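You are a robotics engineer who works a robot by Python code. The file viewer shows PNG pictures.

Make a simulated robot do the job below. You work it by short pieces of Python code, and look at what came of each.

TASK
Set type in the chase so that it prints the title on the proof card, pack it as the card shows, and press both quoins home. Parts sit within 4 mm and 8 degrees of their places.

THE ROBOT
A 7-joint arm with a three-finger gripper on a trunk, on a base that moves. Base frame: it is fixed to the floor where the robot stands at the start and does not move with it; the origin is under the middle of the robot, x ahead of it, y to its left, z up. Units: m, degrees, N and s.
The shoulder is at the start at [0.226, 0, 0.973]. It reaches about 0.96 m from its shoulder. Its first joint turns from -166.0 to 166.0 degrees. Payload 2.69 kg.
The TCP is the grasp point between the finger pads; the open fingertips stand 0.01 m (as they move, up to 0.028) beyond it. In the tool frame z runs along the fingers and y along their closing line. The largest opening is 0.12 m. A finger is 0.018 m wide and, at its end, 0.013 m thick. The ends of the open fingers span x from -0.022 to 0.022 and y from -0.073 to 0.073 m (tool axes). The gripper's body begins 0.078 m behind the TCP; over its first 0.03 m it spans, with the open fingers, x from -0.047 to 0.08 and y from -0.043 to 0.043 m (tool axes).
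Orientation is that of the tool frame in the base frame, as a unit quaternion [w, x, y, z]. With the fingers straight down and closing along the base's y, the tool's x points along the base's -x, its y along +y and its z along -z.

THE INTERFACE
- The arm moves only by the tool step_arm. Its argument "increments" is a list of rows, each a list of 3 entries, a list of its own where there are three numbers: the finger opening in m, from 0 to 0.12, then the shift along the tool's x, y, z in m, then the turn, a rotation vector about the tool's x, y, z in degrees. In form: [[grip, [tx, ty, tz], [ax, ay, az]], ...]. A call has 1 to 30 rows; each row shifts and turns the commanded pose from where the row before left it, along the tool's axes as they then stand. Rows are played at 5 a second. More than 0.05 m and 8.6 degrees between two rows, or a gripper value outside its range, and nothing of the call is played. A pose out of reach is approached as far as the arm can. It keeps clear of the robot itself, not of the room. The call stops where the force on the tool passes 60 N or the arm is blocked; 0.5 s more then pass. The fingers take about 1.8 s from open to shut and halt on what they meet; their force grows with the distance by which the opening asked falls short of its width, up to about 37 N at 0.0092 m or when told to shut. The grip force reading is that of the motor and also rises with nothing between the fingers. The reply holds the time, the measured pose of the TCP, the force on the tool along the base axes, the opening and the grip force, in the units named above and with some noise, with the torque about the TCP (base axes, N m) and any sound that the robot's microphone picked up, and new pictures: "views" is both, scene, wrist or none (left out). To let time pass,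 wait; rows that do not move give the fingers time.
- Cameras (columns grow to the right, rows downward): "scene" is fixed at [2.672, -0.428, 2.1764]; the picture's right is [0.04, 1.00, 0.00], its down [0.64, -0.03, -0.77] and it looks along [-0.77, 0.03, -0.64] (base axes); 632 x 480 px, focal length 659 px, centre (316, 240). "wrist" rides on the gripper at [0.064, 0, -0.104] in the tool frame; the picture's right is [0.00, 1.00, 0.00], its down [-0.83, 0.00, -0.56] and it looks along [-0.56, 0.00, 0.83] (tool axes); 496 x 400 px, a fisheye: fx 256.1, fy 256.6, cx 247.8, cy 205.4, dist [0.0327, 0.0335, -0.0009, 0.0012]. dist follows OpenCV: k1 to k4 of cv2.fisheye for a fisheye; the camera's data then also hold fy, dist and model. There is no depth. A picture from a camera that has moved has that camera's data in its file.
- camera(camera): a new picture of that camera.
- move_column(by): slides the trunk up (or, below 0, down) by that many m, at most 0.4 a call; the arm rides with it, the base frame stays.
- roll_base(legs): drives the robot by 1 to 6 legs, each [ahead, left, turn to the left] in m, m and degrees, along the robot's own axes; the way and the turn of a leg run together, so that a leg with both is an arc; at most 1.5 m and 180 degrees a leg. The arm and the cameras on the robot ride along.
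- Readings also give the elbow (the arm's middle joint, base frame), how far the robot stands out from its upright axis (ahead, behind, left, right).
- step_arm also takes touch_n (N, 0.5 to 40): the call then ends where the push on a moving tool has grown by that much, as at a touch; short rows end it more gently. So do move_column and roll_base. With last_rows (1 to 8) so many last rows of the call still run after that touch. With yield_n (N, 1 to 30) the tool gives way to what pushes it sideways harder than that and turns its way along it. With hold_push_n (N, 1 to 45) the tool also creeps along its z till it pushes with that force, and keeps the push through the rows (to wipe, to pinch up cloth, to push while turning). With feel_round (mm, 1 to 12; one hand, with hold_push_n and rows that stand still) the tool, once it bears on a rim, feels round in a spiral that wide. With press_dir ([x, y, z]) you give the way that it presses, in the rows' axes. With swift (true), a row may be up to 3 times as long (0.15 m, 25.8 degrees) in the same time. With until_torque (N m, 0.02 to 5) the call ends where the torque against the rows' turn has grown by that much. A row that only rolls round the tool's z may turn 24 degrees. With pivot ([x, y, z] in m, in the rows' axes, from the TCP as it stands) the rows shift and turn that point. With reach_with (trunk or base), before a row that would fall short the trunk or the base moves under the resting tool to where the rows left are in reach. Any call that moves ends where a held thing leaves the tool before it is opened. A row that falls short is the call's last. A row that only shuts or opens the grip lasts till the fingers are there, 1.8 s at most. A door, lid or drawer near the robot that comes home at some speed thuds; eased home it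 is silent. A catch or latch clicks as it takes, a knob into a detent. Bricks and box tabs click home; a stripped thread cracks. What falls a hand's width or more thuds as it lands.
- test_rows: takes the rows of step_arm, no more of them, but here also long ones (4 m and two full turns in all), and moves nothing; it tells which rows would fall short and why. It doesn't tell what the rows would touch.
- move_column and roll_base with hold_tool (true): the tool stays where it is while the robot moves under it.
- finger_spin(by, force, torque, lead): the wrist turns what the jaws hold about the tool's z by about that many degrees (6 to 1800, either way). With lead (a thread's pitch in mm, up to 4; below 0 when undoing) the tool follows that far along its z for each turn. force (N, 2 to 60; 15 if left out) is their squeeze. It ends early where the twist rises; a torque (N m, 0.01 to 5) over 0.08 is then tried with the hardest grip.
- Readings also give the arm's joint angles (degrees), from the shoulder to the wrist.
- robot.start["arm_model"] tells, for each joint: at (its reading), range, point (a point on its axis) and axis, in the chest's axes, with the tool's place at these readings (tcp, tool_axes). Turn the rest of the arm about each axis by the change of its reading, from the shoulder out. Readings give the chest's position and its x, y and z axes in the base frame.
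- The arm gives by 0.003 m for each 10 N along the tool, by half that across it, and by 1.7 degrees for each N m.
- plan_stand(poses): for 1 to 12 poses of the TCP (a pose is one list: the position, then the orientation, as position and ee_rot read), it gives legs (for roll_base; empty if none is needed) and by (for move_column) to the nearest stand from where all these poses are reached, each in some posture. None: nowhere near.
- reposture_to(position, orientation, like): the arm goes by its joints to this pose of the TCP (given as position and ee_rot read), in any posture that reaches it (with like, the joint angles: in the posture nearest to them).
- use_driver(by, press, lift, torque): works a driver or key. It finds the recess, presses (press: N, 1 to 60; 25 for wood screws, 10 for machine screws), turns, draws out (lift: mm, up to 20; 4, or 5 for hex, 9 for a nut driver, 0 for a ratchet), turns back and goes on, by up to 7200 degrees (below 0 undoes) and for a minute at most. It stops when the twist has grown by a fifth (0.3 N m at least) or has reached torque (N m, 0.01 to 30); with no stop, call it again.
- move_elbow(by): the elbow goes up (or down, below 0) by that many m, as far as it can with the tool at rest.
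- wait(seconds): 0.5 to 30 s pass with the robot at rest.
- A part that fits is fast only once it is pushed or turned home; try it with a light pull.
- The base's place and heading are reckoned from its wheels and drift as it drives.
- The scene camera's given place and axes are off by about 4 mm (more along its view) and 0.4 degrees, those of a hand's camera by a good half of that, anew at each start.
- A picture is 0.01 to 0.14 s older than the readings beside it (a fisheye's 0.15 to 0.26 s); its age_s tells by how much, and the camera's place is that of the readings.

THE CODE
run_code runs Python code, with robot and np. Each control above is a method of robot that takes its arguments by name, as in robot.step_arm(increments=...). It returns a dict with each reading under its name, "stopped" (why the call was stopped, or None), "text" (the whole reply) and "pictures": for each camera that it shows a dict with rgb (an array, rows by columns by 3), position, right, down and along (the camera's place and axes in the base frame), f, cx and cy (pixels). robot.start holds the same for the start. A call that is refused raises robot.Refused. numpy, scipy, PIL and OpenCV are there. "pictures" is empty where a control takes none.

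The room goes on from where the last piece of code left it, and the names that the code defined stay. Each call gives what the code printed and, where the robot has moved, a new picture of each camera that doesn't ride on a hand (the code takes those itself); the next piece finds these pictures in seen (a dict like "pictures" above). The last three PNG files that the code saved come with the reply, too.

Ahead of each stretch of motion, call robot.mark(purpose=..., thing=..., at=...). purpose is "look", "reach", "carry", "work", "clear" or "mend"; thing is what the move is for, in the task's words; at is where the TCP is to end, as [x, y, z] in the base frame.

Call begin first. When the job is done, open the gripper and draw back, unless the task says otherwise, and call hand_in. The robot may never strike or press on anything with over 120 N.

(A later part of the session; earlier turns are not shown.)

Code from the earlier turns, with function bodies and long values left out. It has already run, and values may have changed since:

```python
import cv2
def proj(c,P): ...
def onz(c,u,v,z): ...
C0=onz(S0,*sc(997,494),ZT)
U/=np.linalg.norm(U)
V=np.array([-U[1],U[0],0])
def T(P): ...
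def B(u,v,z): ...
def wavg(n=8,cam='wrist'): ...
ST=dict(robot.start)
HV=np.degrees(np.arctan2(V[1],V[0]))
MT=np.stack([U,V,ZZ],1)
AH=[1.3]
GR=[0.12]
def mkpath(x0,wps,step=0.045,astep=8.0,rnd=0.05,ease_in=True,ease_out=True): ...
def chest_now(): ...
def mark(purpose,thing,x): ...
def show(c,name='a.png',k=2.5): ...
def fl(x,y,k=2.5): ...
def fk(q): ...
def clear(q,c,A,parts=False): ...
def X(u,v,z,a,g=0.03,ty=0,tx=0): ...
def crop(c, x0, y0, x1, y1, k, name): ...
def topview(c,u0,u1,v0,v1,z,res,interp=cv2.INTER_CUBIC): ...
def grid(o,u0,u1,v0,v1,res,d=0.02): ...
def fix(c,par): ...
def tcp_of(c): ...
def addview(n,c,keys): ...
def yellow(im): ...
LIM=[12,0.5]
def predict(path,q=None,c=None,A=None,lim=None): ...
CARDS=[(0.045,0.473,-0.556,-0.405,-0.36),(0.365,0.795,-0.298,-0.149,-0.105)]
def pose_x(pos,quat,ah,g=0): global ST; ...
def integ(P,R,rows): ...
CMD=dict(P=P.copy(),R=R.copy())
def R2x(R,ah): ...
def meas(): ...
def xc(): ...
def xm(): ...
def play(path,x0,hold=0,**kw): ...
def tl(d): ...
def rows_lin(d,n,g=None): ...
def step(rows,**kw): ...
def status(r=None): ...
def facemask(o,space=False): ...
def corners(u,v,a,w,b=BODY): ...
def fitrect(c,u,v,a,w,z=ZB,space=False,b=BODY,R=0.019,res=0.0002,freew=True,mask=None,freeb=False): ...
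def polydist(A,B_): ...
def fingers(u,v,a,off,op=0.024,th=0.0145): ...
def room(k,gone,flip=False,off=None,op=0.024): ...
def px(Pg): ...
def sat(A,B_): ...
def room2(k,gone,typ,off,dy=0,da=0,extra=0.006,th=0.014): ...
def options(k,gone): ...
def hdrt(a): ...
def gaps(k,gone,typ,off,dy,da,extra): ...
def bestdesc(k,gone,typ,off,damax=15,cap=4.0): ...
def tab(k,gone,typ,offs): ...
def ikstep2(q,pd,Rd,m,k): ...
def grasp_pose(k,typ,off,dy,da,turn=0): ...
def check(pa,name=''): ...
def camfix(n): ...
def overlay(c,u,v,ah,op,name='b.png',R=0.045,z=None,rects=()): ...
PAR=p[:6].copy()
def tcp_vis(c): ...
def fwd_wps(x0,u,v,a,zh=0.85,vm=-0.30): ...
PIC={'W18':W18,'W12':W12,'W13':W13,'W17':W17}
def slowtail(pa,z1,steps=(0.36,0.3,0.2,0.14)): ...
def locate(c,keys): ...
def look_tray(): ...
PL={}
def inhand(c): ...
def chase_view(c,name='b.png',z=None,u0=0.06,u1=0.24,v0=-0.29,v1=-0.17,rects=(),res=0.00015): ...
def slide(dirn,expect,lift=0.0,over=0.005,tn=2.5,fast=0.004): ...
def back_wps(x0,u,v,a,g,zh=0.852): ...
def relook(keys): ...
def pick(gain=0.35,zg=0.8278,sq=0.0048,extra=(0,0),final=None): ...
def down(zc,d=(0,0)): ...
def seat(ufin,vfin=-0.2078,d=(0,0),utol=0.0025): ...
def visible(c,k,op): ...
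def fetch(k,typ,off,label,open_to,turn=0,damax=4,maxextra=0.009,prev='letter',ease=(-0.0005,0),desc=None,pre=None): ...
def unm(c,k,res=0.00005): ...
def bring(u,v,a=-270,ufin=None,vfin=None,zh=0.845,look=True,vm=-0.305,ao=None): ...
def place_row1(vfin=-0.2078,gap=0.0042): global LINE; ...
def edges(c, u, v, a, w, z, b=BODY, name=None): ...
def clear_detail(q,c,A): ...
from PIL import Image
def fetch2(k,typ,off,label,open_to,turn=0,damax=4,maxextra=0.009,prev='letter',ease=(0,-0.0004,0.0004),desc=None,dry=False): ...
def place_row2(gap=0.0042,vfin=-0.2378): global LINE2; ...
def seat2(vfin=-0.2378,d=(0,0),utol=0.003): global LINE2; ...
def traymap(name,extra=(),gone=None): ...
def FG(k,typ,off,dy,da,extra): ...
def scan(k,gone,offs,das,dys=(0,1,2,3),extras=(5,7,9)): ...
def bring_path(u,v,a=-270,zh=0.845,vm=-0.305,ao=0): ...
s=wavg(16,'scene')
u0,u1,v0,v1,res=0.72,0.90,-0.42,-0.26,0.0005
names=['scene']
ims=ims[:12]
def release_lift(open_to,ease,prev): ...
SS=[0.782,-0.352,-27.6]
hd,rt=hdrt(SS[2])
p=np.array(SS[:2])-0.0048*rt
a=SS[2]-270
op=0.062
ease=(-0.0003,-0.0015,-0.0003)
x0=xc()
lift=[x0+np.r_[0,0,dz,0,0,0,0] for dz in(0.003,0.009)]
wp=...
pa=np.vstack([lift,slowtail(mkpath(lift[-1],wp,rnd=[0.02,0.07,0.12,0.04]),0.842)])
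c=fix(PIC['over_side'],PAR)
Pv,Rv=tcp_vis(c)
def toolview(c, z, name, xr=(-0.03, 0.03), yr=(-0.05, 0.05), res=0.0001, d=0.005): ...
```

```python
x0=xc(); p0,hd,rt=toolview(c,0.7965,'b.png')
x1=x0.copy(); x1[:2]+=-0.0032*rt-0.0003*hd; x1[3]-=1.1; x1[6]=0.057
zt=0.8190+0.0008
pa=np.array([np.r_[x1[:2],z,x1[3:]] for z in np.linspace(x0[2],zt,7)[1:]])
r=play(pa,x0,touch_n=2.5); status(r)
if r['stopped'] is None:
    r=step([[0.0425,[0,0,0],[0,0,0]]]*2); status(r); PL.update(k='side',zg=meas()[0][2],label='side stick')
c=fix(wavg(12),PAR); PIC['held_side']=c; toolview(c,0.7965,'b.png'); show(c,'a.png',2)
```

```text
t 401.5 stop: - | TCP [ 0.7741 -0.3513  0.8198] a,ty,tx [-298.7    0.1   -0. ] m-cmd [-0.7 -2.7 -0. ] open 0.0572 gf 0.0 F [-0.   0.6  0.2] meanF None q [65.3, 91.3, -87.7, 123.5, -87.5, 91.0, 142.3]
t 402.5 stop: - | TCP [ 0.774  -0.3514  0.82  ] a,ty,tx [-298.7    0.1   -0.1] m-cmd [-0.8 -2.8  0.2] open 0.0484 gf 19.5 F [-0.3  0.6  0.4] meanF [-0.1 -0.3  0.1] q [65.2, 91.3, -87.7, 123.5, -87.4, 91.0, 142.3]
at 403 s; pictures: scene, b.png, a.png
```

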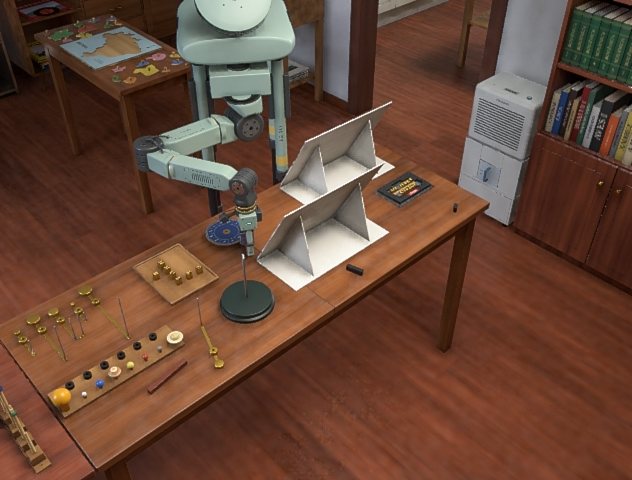

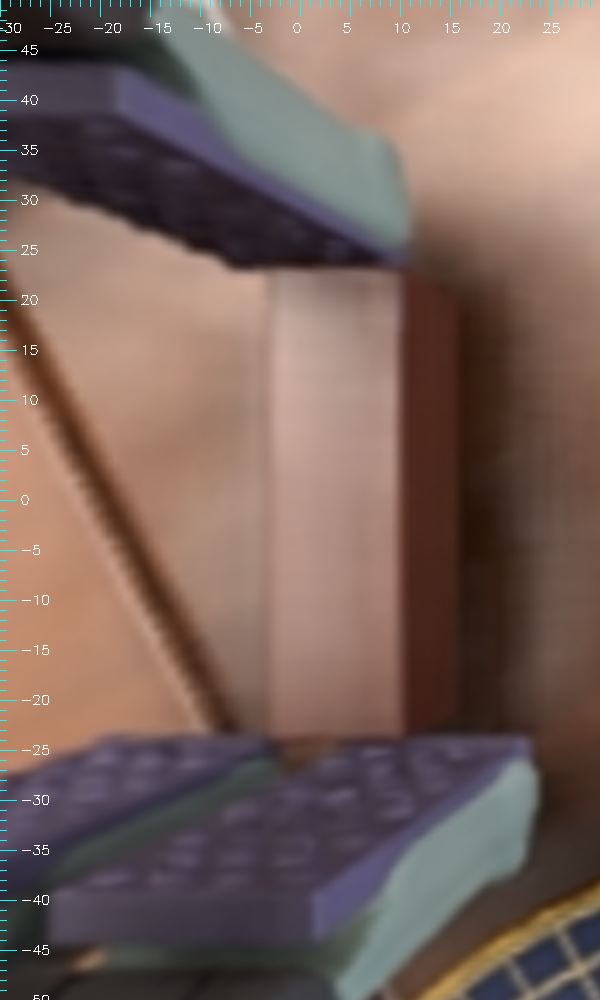

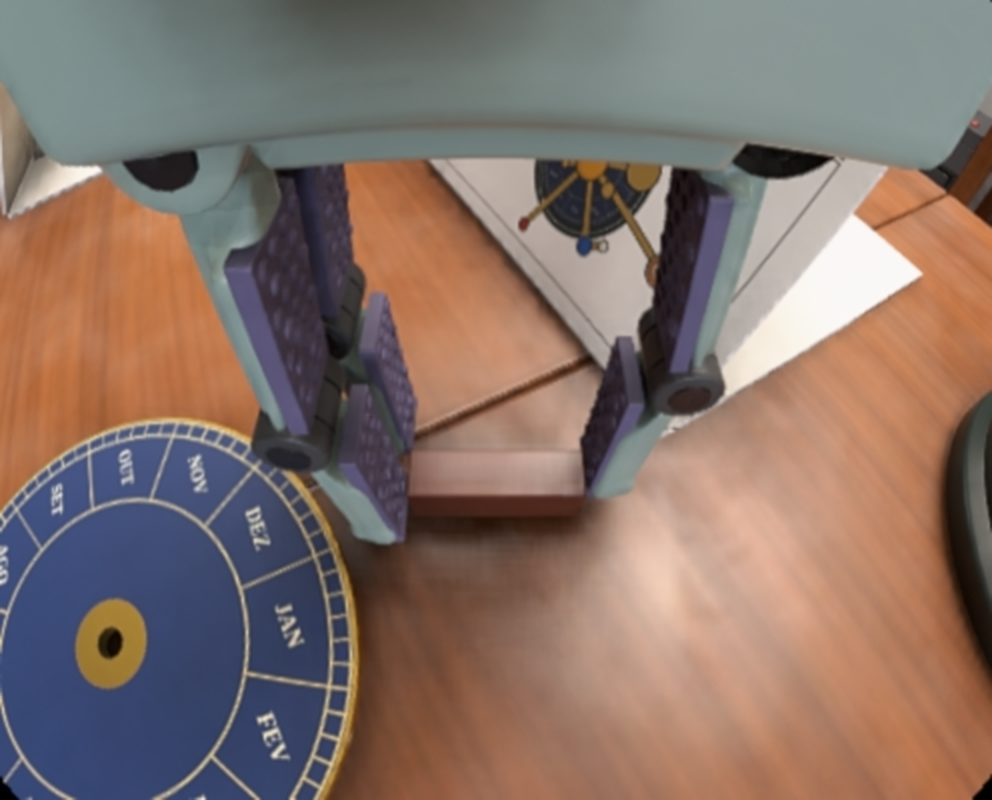

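```python
for ao in(-3,-4,-5,-6,-7):
    pa=bring_path(0.0848,-0.2275,ao=ao,zh=0.851); o=predict(np.vstack([pa,X(0.085,-0.2275,0.825,-270),X(0.088,-0.223,0.825,-270),X(0.088,-0.223,0.88,-270)]))
    print(ao,'arm',o[:,-4].min().round(3),'hand',o[:,-3].min().round(3),'err',o[:,-1].max().round(4),np.argmax(o[:,-1]),len(o),o[-4:,-4].round(3),o[-2,:7].round())
```

```text
-3 arm 0.029 hand 0.05 err 0.0001 17 26 [0.037 0.029 0.029 0.045] [ -46.  107. -111.   72.  -67.   77.  167.]
-4 arm 0.033 hand 0.05 err 0.0 20 26 [0.042 0.034 0.033 0.05 ] [ -47.  108. -112.   72.  -65.   76.  167.]
-5 arm 0.036 hand 0.05 err 0.0 18 26 [0.044 0.037 0.036 0.053] [ -47.  109. -113.   72.  -64.   75.  166.]
-6 arm 0.04 hand 0.05 err 0.0 20 26 [0.049 0.041 0.04  0.057] [ -47.  110. -115.   72.  -63.   74.  166.]
-7 arm 0.043 hand 0.05 err 0.0 20 26 [0.051 0.043 0.043 0.059] [ -48.  110. -116.   72.  -62.   73.  166.]
at 403 s; pictures: none, as the robot has not moved
```

```python
PL['xr']=0.0102
if bring(0.0848,-0.2280,ufin=0.088,vfin=-0.2228,look=False,ao=-8,zh=0.851):
    r=step([[GR[0],[0,0,0],[0,0,0]]]) if False else None
    c=wavg(16); PIC['over_side2']=c; chase_view(c,'b.png',u0=0.03,u1=0.18,v0=-0.28,v1=-0.17,z=0.797,res=0.000125); chase_view(c,'c.png',u0=0.03,u1=0.18,v0=-0.28,v1=-0.17,res=0.000125); show(c,'a.png',2)
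    print('arm clear',round(clear(np.array(ST['joint angles']),*chest_now(),True)[0],3), tcp_vis(fix(c,PAR))[0])
```

```text
rows 25 end q [ -48.  111. -117.   72.  -61.   73.  165.] arm 0.046 hand 0.050 leg 0.046 err 0.0029 j7 138.0 172.0
NOT OK
at 403 s; pictures: none, as the robot has not moved
```

```python
if bring(0.0848,-0.2275,ufin=0.088,vfin=-0.2228,look=False,ao=-7,zh=0.851):
    c=wavg(16); PIC['over_side2']=c; chase_view(c,'b.png',u0=0.03,u1=0.18,v0=-0.28,v1=-0.17,z=0.797,res=0.000125); chase_view(c,'c.png',u0=0.03,u1=0.18,v0=-0.28,v1=-0.17,res=0.000125); show(c,'a.png',2)
    print('arm clear',round(clear(np.array(ST['joint angles']),*chest_now(),True)[0],3), tcp_vis(fix(c,PAR))[0])
```

```text
rows 25 end q [ -48.  110. -116.   72.  -61.   74.  166.] arm 0.044 hand 0.050 leg 0.046 err 0.0000 j7 138.0 172.0
t 407.4 stop: - | TCP [ 0.0854 -0.2298  0.85  ] a,ty,tx [-270.2    0.    -0.1] m-cmd [ 0.6 -2.3 -1. ] open 0.0484 gf 19.1 F [-0.5 -0.3 -1.2] meanF None q [-48.4, 114.1, -117.4, 72.0, -57.3, 74.1, 165.4]
arm clear 0.055 [ 0.0848 -0.2295  0.8504]
at 407 s; pictures: scene, b.png, c.png, a.png
```

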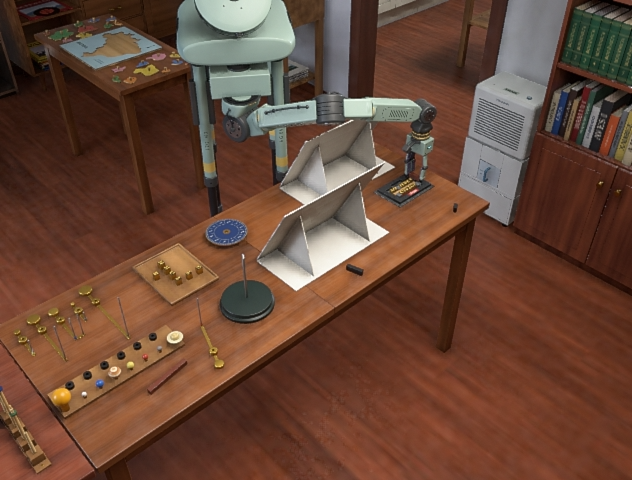

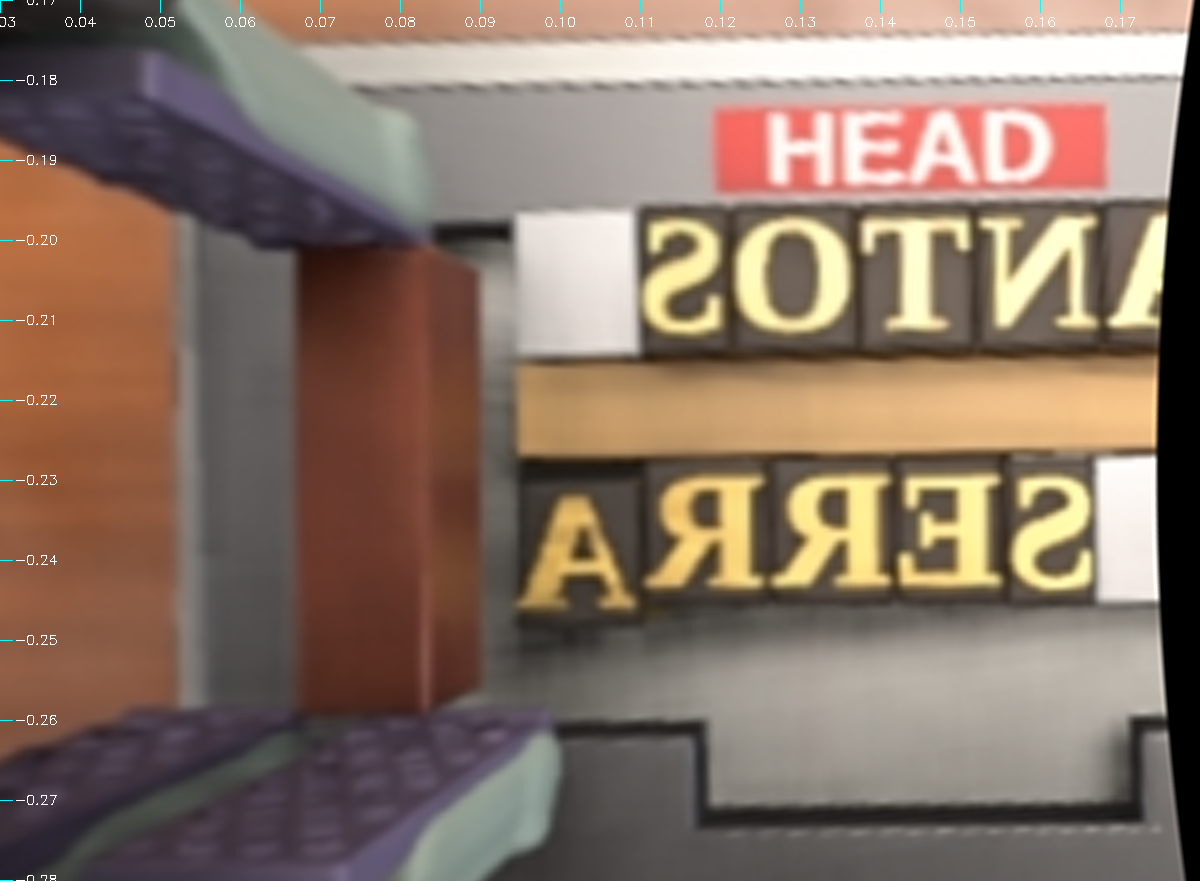

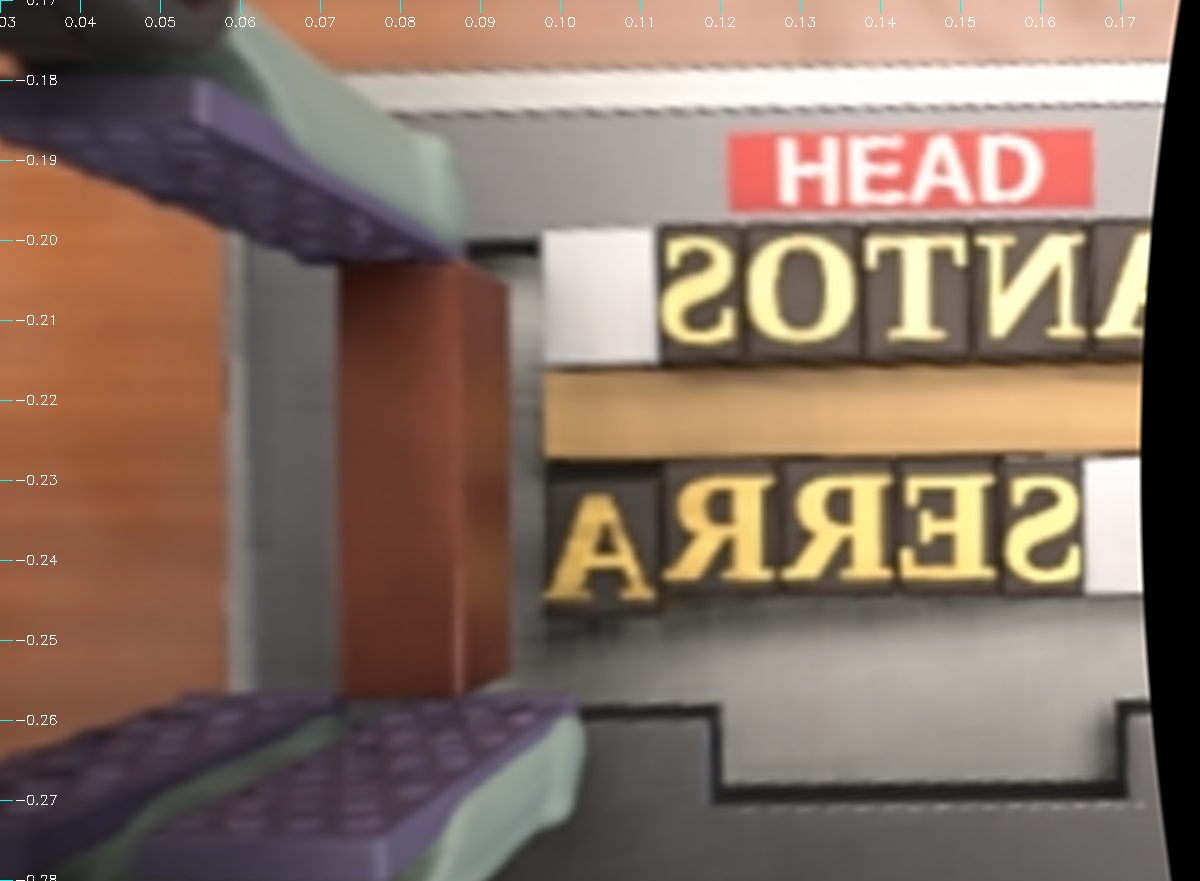

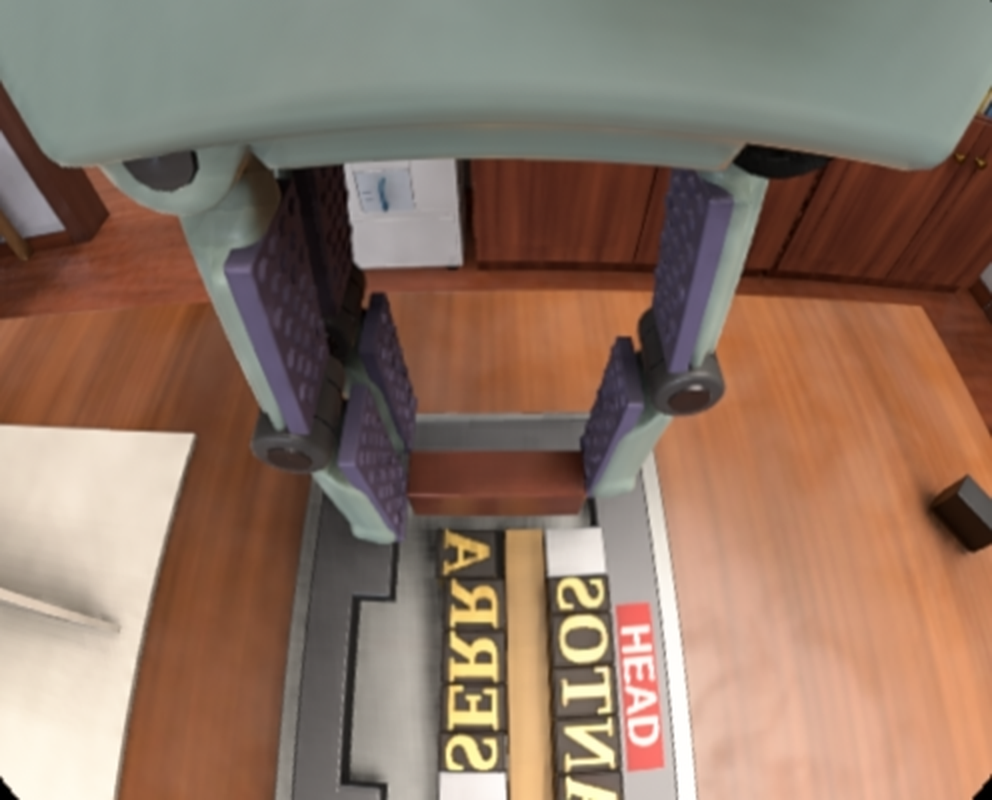

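```python
mark('carry','side stick',X(0.088,-0.2228,0.826,0))
r=step(rows_lin([-0.0015,0.0025,-0.003],1)+rows_lin([0,0,0.8385-CMD['P'][2]+0.003],3),touch_n=2.5); status(r)
if r['stopped'] is None:
    r=slide([1,0,0],0.0872-CMD['P'][0],over=0.004)
    if r['stopped']:
        r=step(rows_lin([-0.0007,0,-0.001],1)+rows_lin([0,0,-0.0075],3)+rows_lin([0,0,-0.007],5),touch_n=2.5); status(r)
c=wavg(16); PIC['down_side']=c; chase_view(c,'b.png',u0=0.03,u1=0.18,v0=-0.28,v1=-0.17,z=0.802,res=0.000125); show(c,'a.png',2)
```

```text
t 408.6 stop: - | TCP [ 0.083  -0.2254  0.8378] a,ty,tx [-270.3    0.    -0.1] m-cmd [-0.3 -0.4 -0.7] open 0.0484 gf 19.5 F [ 0.2  0.5 -1.1] meanF None q [-49.0, 112.8, -118.1, 70.9, -57.9, 73.6, 164.9]
t 410.1 stop: stopped in row 5: the force on the tool changed by as much a | TCP [ 0.0858 -0.225   0.8384] a,ty,tx [-270.3    0.1   -0.1] m-cmd [ 0.   0.  -0.1] open 0.0484 gf 20.1 F [-1.7 -0.6  0. ] meanF None q [-48.5, 113.0, -117.9, 71.6, -57.9, 73.4, 165.0]
t 412.7 stop: stopped in row 9: the force on the tool changed by as much a | TCP [ 0.086  -0.2257  0.8253] a,ty,tx [-270.3    0.    -0.2] m-cmd [ 0.8 -0.7  0. ] open 0.0484 gf 19.5 F [-0.5 -0.6 -0.3] meanF None q [-48.7, 112.0, -118.6, 71.8, -58.6, 72.3, 165.4]
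at 413 s; pictures: scene, b.png, a.png
```

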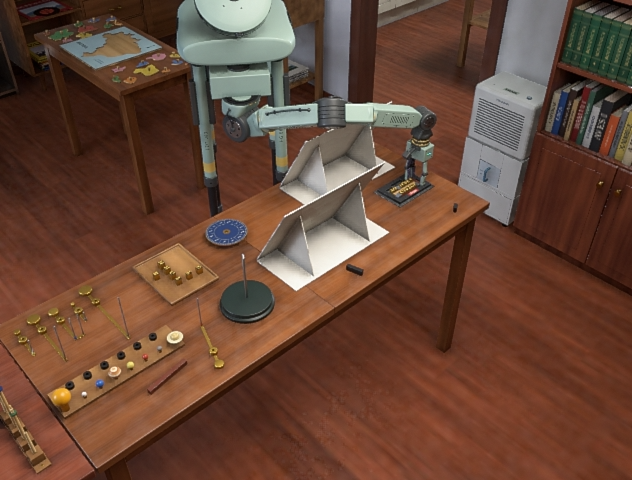

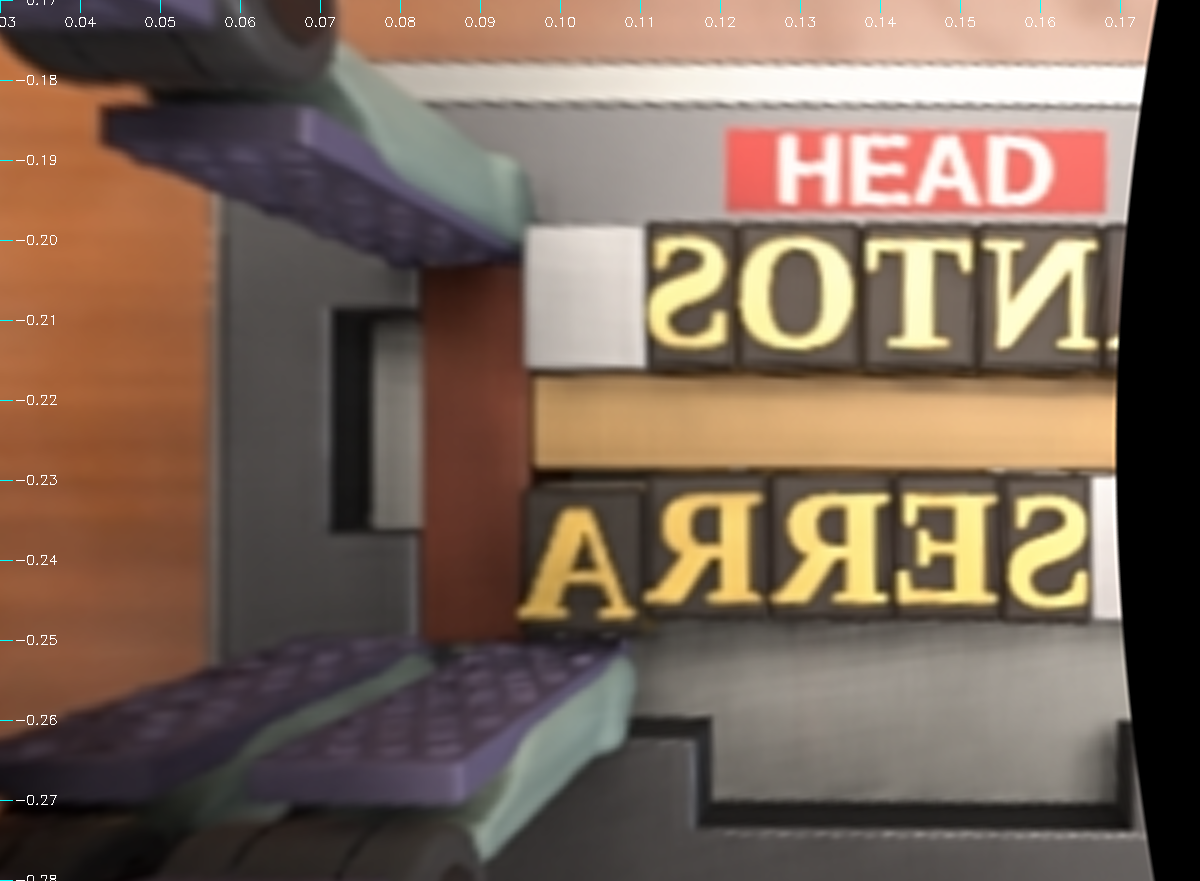

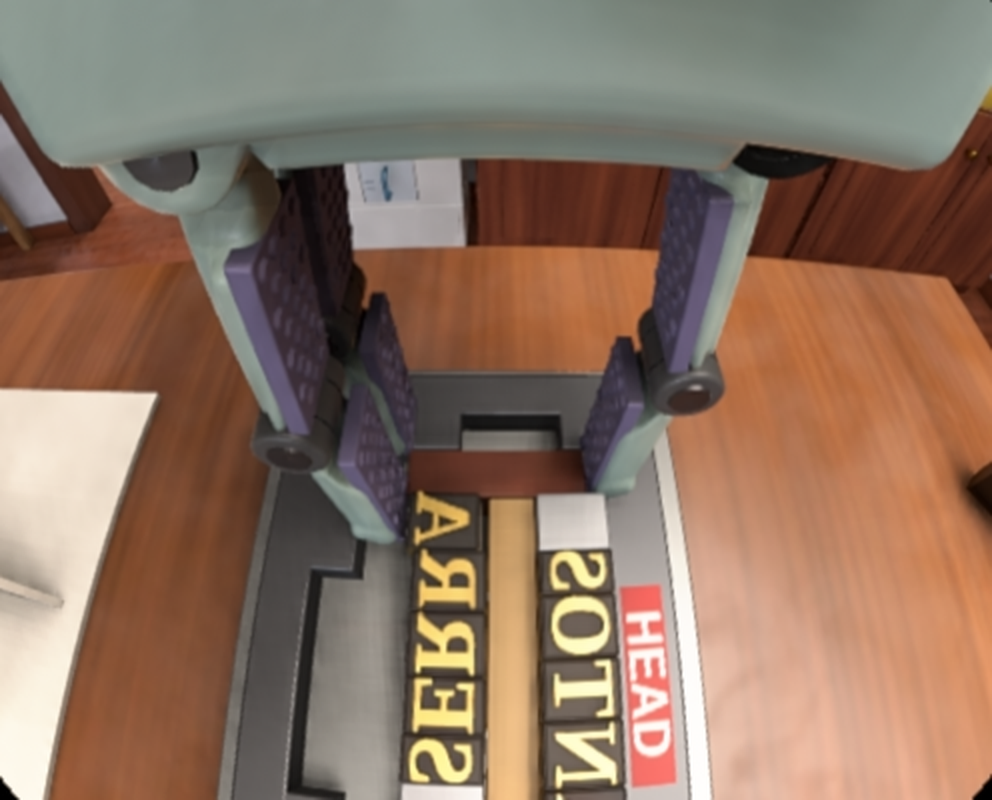

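```python
r=slide([0,1,0],0.0035,lift=0.0005,over=0.004)
c=wavg(16); PIC['home_side']=c; chase_view(c,'b.png',u0=0.03,u1=0.18,v0=-0.28,v1=-0.17,z=0.802,res=0.000125)
s=wavg(16,'scene'); Image.fromarray(s['rgb']).resize((1580,1200),Image.LANCZOS).save('a.png')
print(robot.start['text'])
```

```text
t 414.6 stop: stopped in row 7: the force on the tool changed by as much a | TCP [ 0.0854 -0.2216  0.8259] a,ty,tx [-270.3    0.1   -0.1] m-cmd [0.2 0.  0.1] open 0.0484 gf 19.5 F [ 0.4 -1.4  0.6] meanF None q [-48.9, 111.7, -118.6, 70.8, -58.6, 72.6, 164.8]
time_s: 0.0
position: [0.429, 0.3269, 1.0238]
ee_rot: [0.0, 0.001, 1.0, -0.001]
wrist_force: [0.1, 0.6, 0.0]
ft_torque: [0.0, -0.02, 0.0]
opening: 0.1201
grasp_force: 0.1
joint angles: [2.8, 112.2, -59.9, 108.2, -57.9, 108.8, -63.1]
elbow: [0.555, 0.0166, 1.1243]
trunk travel left (down, up): [-0.55, 0.063]
robot x, y, heading: [0.003, 0.0016, -0.1]
stands out: [0.629, 0.306, 0.408, 0.306]
chest position: [0.1264, -0.001, 0.9734]
chest axes: [[1.0, 0.0, 0.0], [0.0, 1.0, 0.0], [0.0, 0.0, 1.0]]
at 415 s; pictures: scene, b.png, a.png
```

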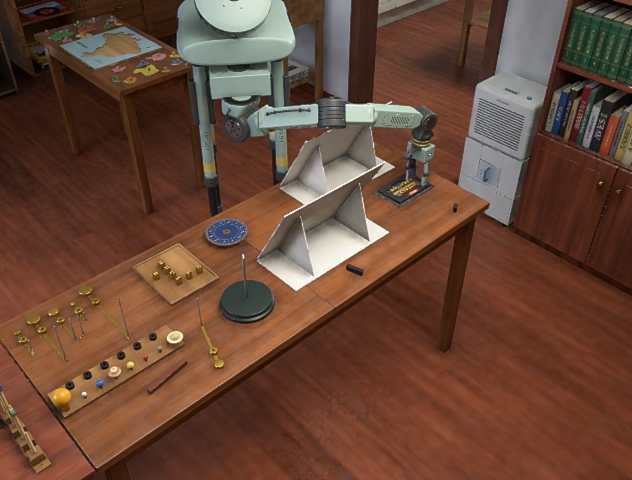

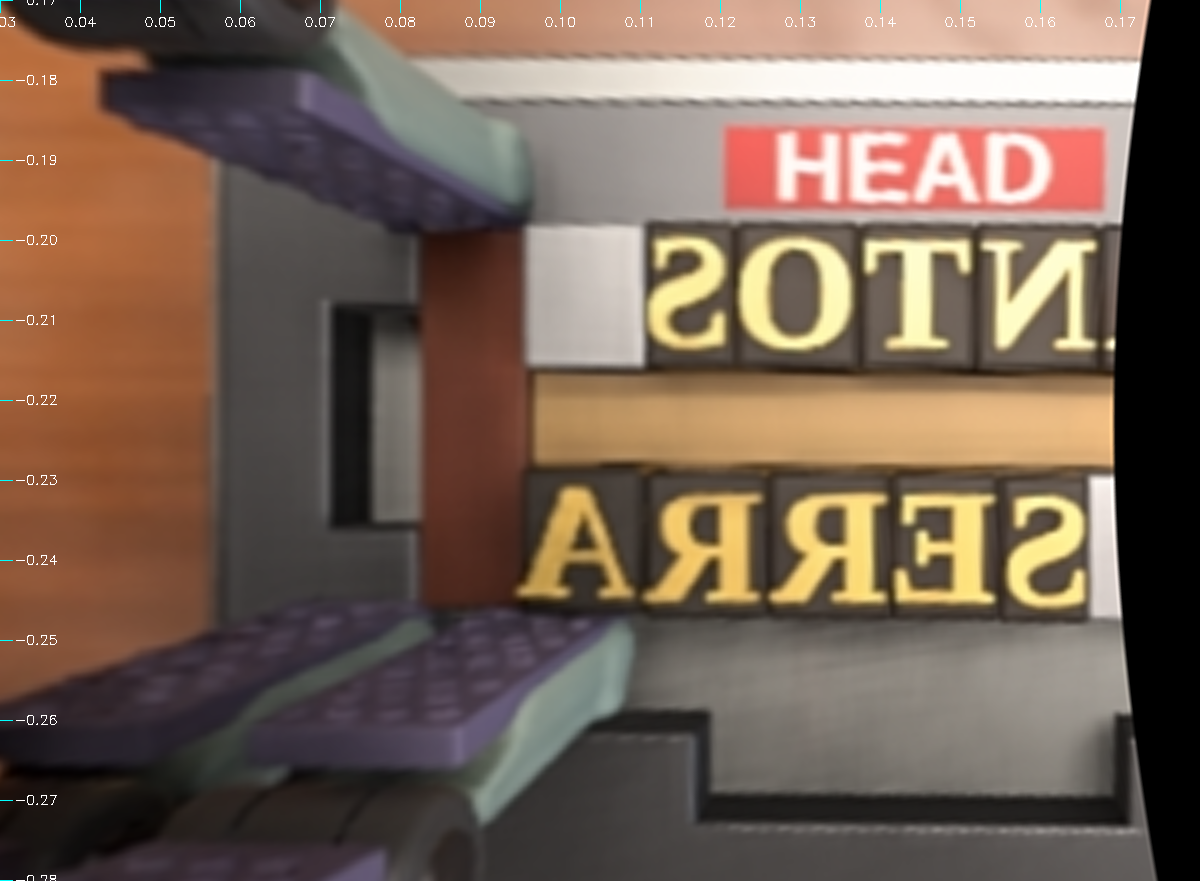

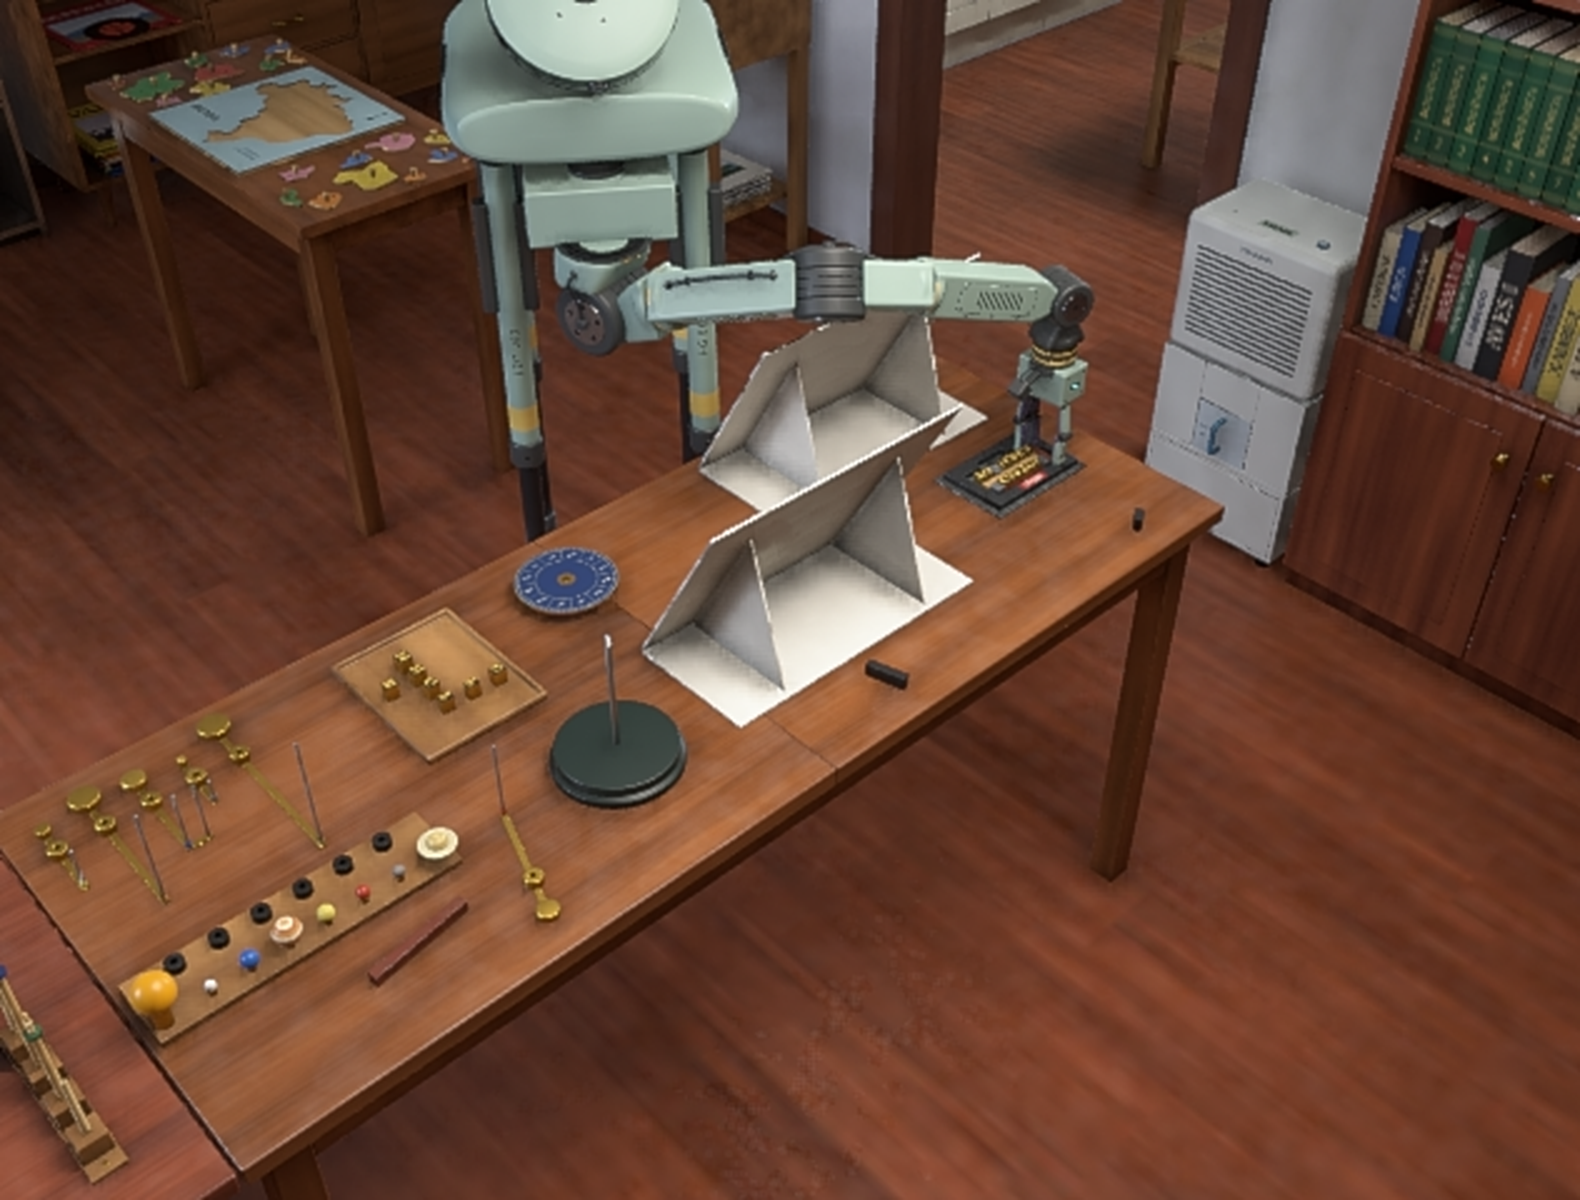

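```python
u0,u1,v0,v1,res=-1.4,2.0,-1.6,1.2,0.003
o=grid(topview(s,u0,u1,v0,v1,0.0,res),u0,u1,v0,v1,res,0.2)
pp=lambda Pg:np.round(np.stack([(np.array(Pg)[:,0]-u0)/res,(v1-np.array(Pg)[:,1])/res],1)).astype(np.int32)
cv2.polylines(o,[pp([[-0.02,-0.58],[1.6,-0.58],[1.6,0.03],[-0.02,0.03]])],True,(255,255,0),1)
cv2.circle(o,tuple(int(t) for t in pp([[0.3985,-0.852]])[0]),int(0.306/res),(0,255,0),1)
Image.fromarray(o).save('a.png')
k=2.5; sp=lambda x,y:((x+.5)/k-.5,(y+.5)/k-.5)
for nm,p,z in[('dehum wheel',(1262,568),0),('dehum front right bottom',(1268,560),0.03),('bookcase',(1285,582),0),('bookcase',(1578,735),0),('table corner',(1222,510),0.783),('table left end',(1090,437),0.783),('leg',(1110,880),0),('door post',(905,255),0),('table back edge',(245,1172),0.783),('table back edge',(835,772),0.783),('short quoin',(1138,517),0.795),('long quoin',(887,672),0.795),('stick a',(374,977),0.797),('stick b',(464,903),0.797),('chase corner',(1000,515),0.787),('small table leg',(372,532),0),('small table leg',(500,468),0)]:
    print(nm,T(onz(s,*sp(*p),z)).round(3))
c=fix(PIC['over_side2'],PAR)
for nm,p in[('dehum L',(354,268)),('dehum R',(462,268)),('bookcase L',(478,268)),('bookcase mid',(780,277)),('bookcase R',(975,292)),('post',(108,213)),('post',(70,240))]:
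    print(nm,T(onz(c,*fl(*p,2),0.0)).round(3))
for nm,p in[('table end',(400,291)),('table end',(100,311)),('table corner',(922,306))]:
    print(nm,T(onz(c,*fl(*p,2),0.7815)).round(3))
print(HV,U,V,C0)
```

```text
dehum wheel [-0.836 -0.349  0.   ]
dehum front right bottom [-0.832 -0.338  0.03 ]
bookcase [-0.832 -0.288  0.   ]
bookcase [-0.849  0.351  0.   ]
table corner [0.026 0.014 0.783]
table left end [ 0.02  -0.231  0.783]
leg [ 0.079 -0.023  0.   ]
door post [-1.28  -1.834  0.   ]
table back edge [1.554 0.014 0.783]
table back edge [0.788 0.014 0.783]
short quoin [ 0.141 -0.048  0.795]
long quoin [ 0.629 -0.059  0.795]
stick a [ 1.35  -0.087  0.797]
stick b [ 1.227 -0.106  0.797]
chase corner [ 0.271 -0.189  0.787]
small table leg [ 0.482 -1.739  0.   ]
small table leg [ 0.137 -1.749  0.   ]
dehum L [-0.888 -0.626  0.   ]
dehum R [-0.878 -0.324 -0.   ]
bookcase L [-0.877 -0.281  0.   ]
bookcase mid [-0.885  0.61   0.   ]
bookcase R [-0.905  1.491  0.   ]
post [-1.303 -1.741 -0.   ]
post [-1.163 -1.855  0.   ]
table end [-0.023 -0.275  0.782]
table end [-0.02  -0.45   0.782]
table corner [-0.026  0.017  0.782]
40.5096962419209 [ 0.6496 -0.7603  0.    ] [0.7603 0.6496 0.    ] [0.7876 0.2682 0.765 ]
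at 415 s; pictures: a.png
```

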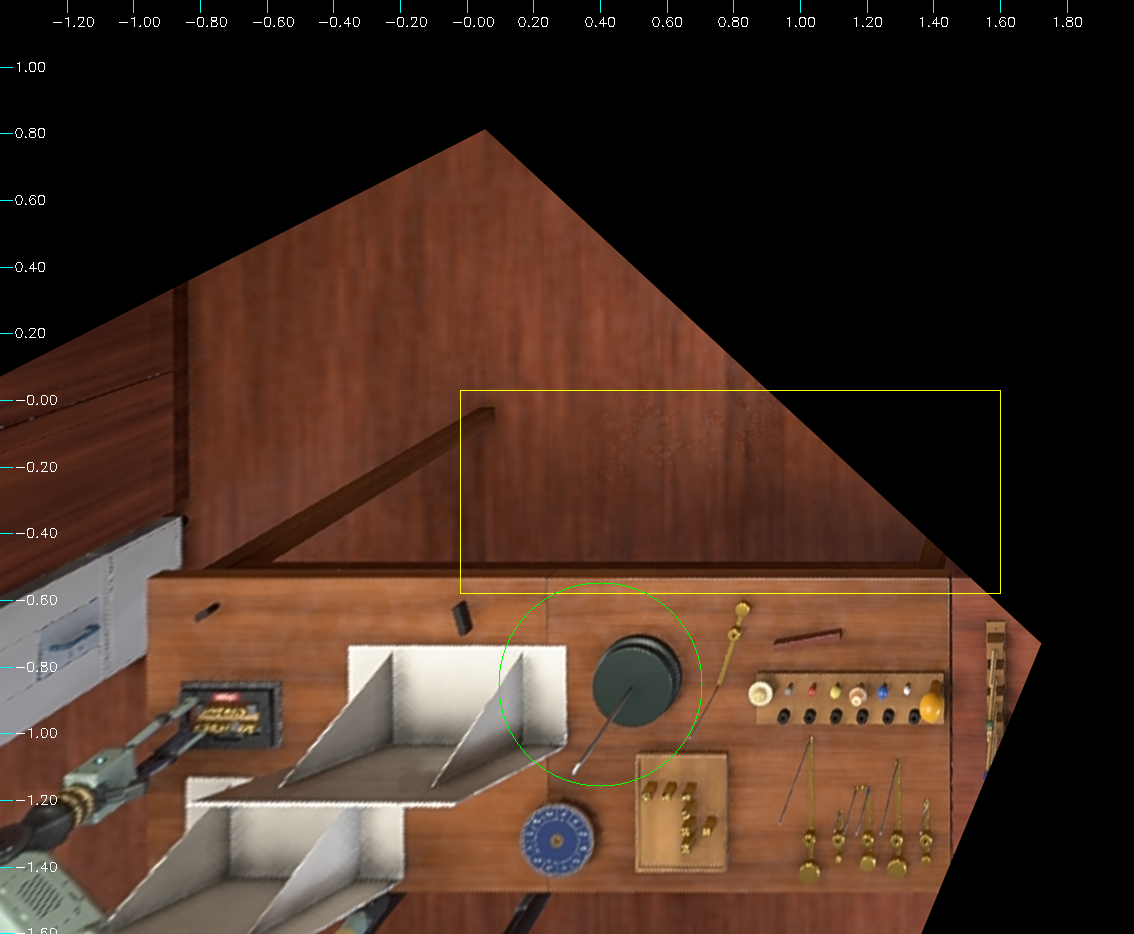

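```python
s0=robot.start['pictures']['scene']; Image.fromarray(s0['rgb']).resize((1264,960),Image.LANCZOS).save('a.png')
print([ (j['range']) for j in robot.start['arm_model']['joints']] if 'joints' in robot.start['arm_model'] else robot.start['arm_model'])
print(CARDS, LIM)
ims=[]
for n in['tray_sB','tray_N','W12','W13']:
    c=PIC[n]; ims.append(c['rgb'][::-1,::-1]); print(n,T(c['position']).round(2),(MT.T@np.array(c['along'])).round(2))
Image.fromarray(np.vstack([np.hstack(ims[:2]),np.hstack(ims[2:])])).save('b.png')
```

```text
{'at': [2.78, 112.19, -59.92, 108.16, -57.87, 108.83, -63.11], 'range': [[-164.0, 164.0], [-66.0, 124.0], [-147.0, 147.0], [2.0, 147.0], [-164.0, 164.0], [-115.0, 115.0], [-172.0, 172.0]], 'point': [[0.1, 0.0, 0.1], [0.1, 0.0, 0.0], [0.1999, -0.0048, 0.0408], [0.4278, 0.0147, 0.1523], [0.4078, 0.12, 0.2073], [0.303, 0.3266, 0.2865], [0.303, 0.3266, 0.2165]], 'axis': [[0.0, 0.0, -1.0], [-0.0485, -0.9988, 0.0], [0.9249, -0.0449, 0.3776], [-0.3507, -0.4848, 0.8012], [-0.4281, 0.8439, 0.3233], [-0.8919, -0.4523, -0.0003], [0.0, 0.0006, -1.0]], 'slides': [False, False, False, False, False, False, False], 'tcp': [0.303, 0.3267, 0.0511], 'tool_axes': [[-1.0, -0.0001, 0.0], [-0.0001, 1.0, 0.0006], [0.0, 0.0006, -1.0]]}
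[(0.045, 0.473, -0.556, -0.405, -0.36), (0.365, 0.795, -0.298, -0.149, -0.105)] [12, 2.0]
tray_sB [ 1.01 -0.58  0.95] [-0.08  0.55 -0.83]
tray_N [ 1.07 -0.53  0.95] [-0.01  0.56 -0.83]
W12 [ 0.27 -0.21  0.93] [-0.56 -0.   -0.83]
W13 [ 0.26 -0.21  0.93] [-0.56  0.   -0.83]
at 415 s; pictures: a.png, b.png
```

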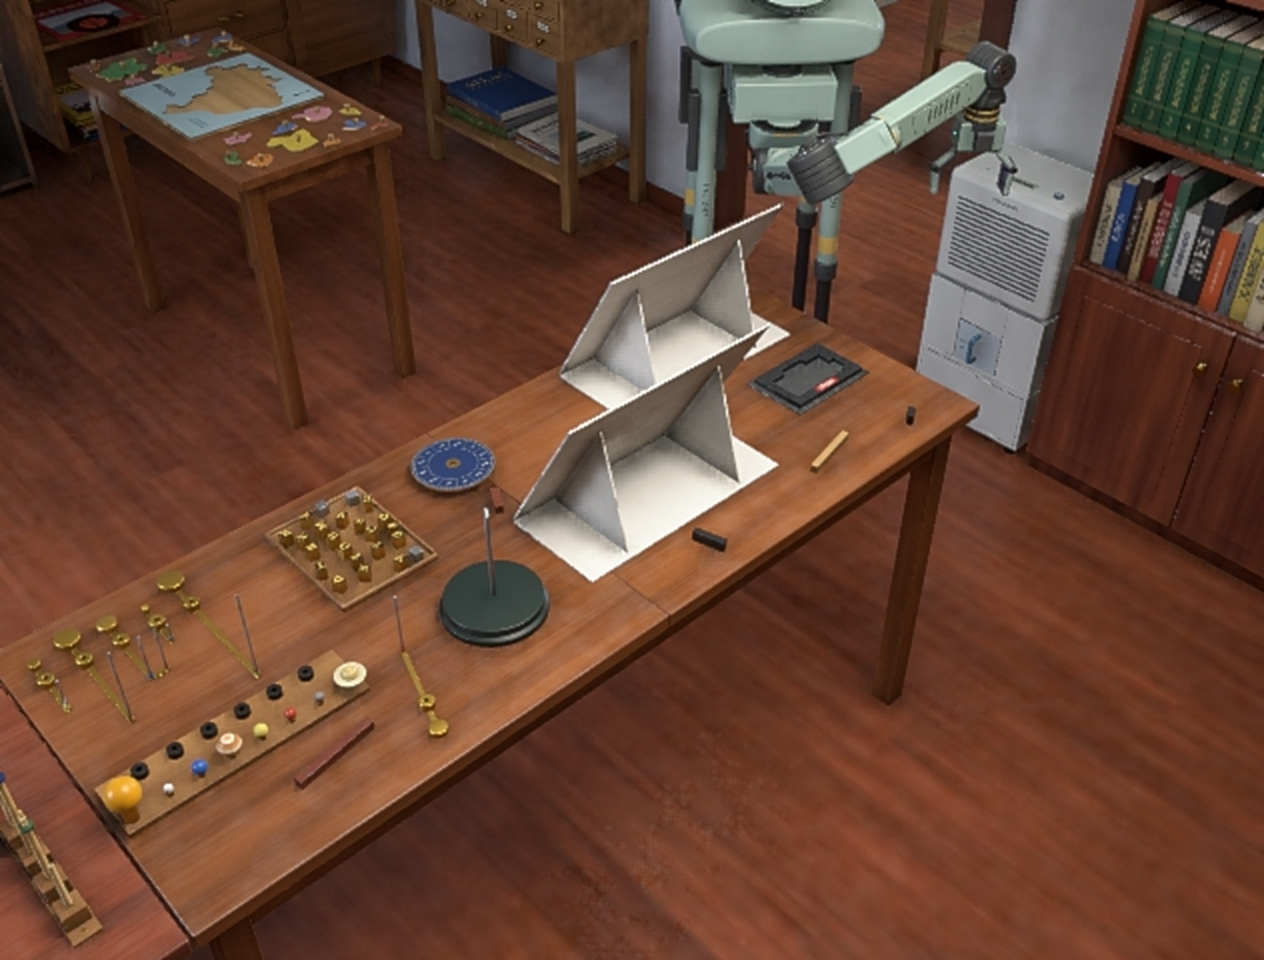

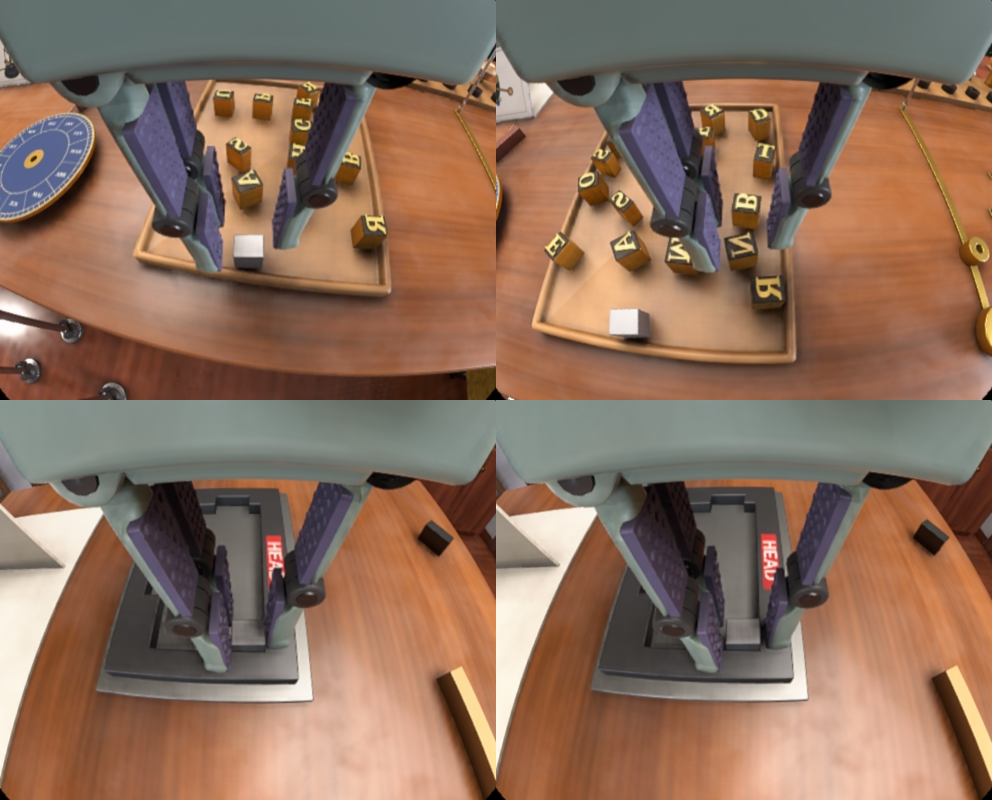

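```python
c=fix(PIC['tray_sB'],PAR)
for p in[(70,331),(29,371),(112,392)]:
    print([T(onz(c,*fl(*p,1),z)).round(2) for z in(0,0.15,0.3)])
ims=[]
for n in PIC:
    c=PIC[n]
    if n.startswith('scene'): continue
    for z in (0.1,):
        P=B(0.3985,-0.852,z); d=P-np.array(c['position']); uv=proj(c,P)
        if d@np.array(c['along'])>0 and -40<uv[0]<530 and -40<uv[1]<330 and n.startswith(('tray','over')):
            # line of sight must pass in front of the table edge
            p0=T(c['position']); p1=T(P); t=(p0[2]-0.78)/(p0[2]-p1[2]); q=p0+t*(p1-p0)
            if q[1]<-0.55: print(n,uv.round(),q.round(2)); ims.append(c['rgb'][::-1,::-1])
crop(PIC['tray_sB'],0,270,200,400,5,'a.png')
if ims:
    ims=ims[:6]
    while len(ims)%2: ims.append(ims[0]*0)
    Image.fromarray(np.vstack([np.hstack(ims[i:i+2]) for i in range(0,len(ims),2)])).save('b.png')
```

```text
[array([ 0.33, -0.69, -0.  ]), array([ 0.43, -0.67,  0.15]), array([ 0.54, -0.65,  0.3 ])]
[array([ 0.19, -0.91,  0.  ]), array([ 0.32, -0.86,  0.15]), array([ 0.45, -0.8 ,  0.3 ])]
[array([ 0.57, -0.85,  0.  ]), array([ 0.64, -0.8 ,  0.15]), array([ 0.71, -0.76,  0.3 ])]
tray_N [451. -15.] [ 0.94 -0.59  0.78]
tray_O [442.  37.] [ 0.86 -0.55  0.78]
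tray_sB [439.  20.] [ 0.89 -0.63  0.78]
at 415 s; pictures: a.png, b.png
```

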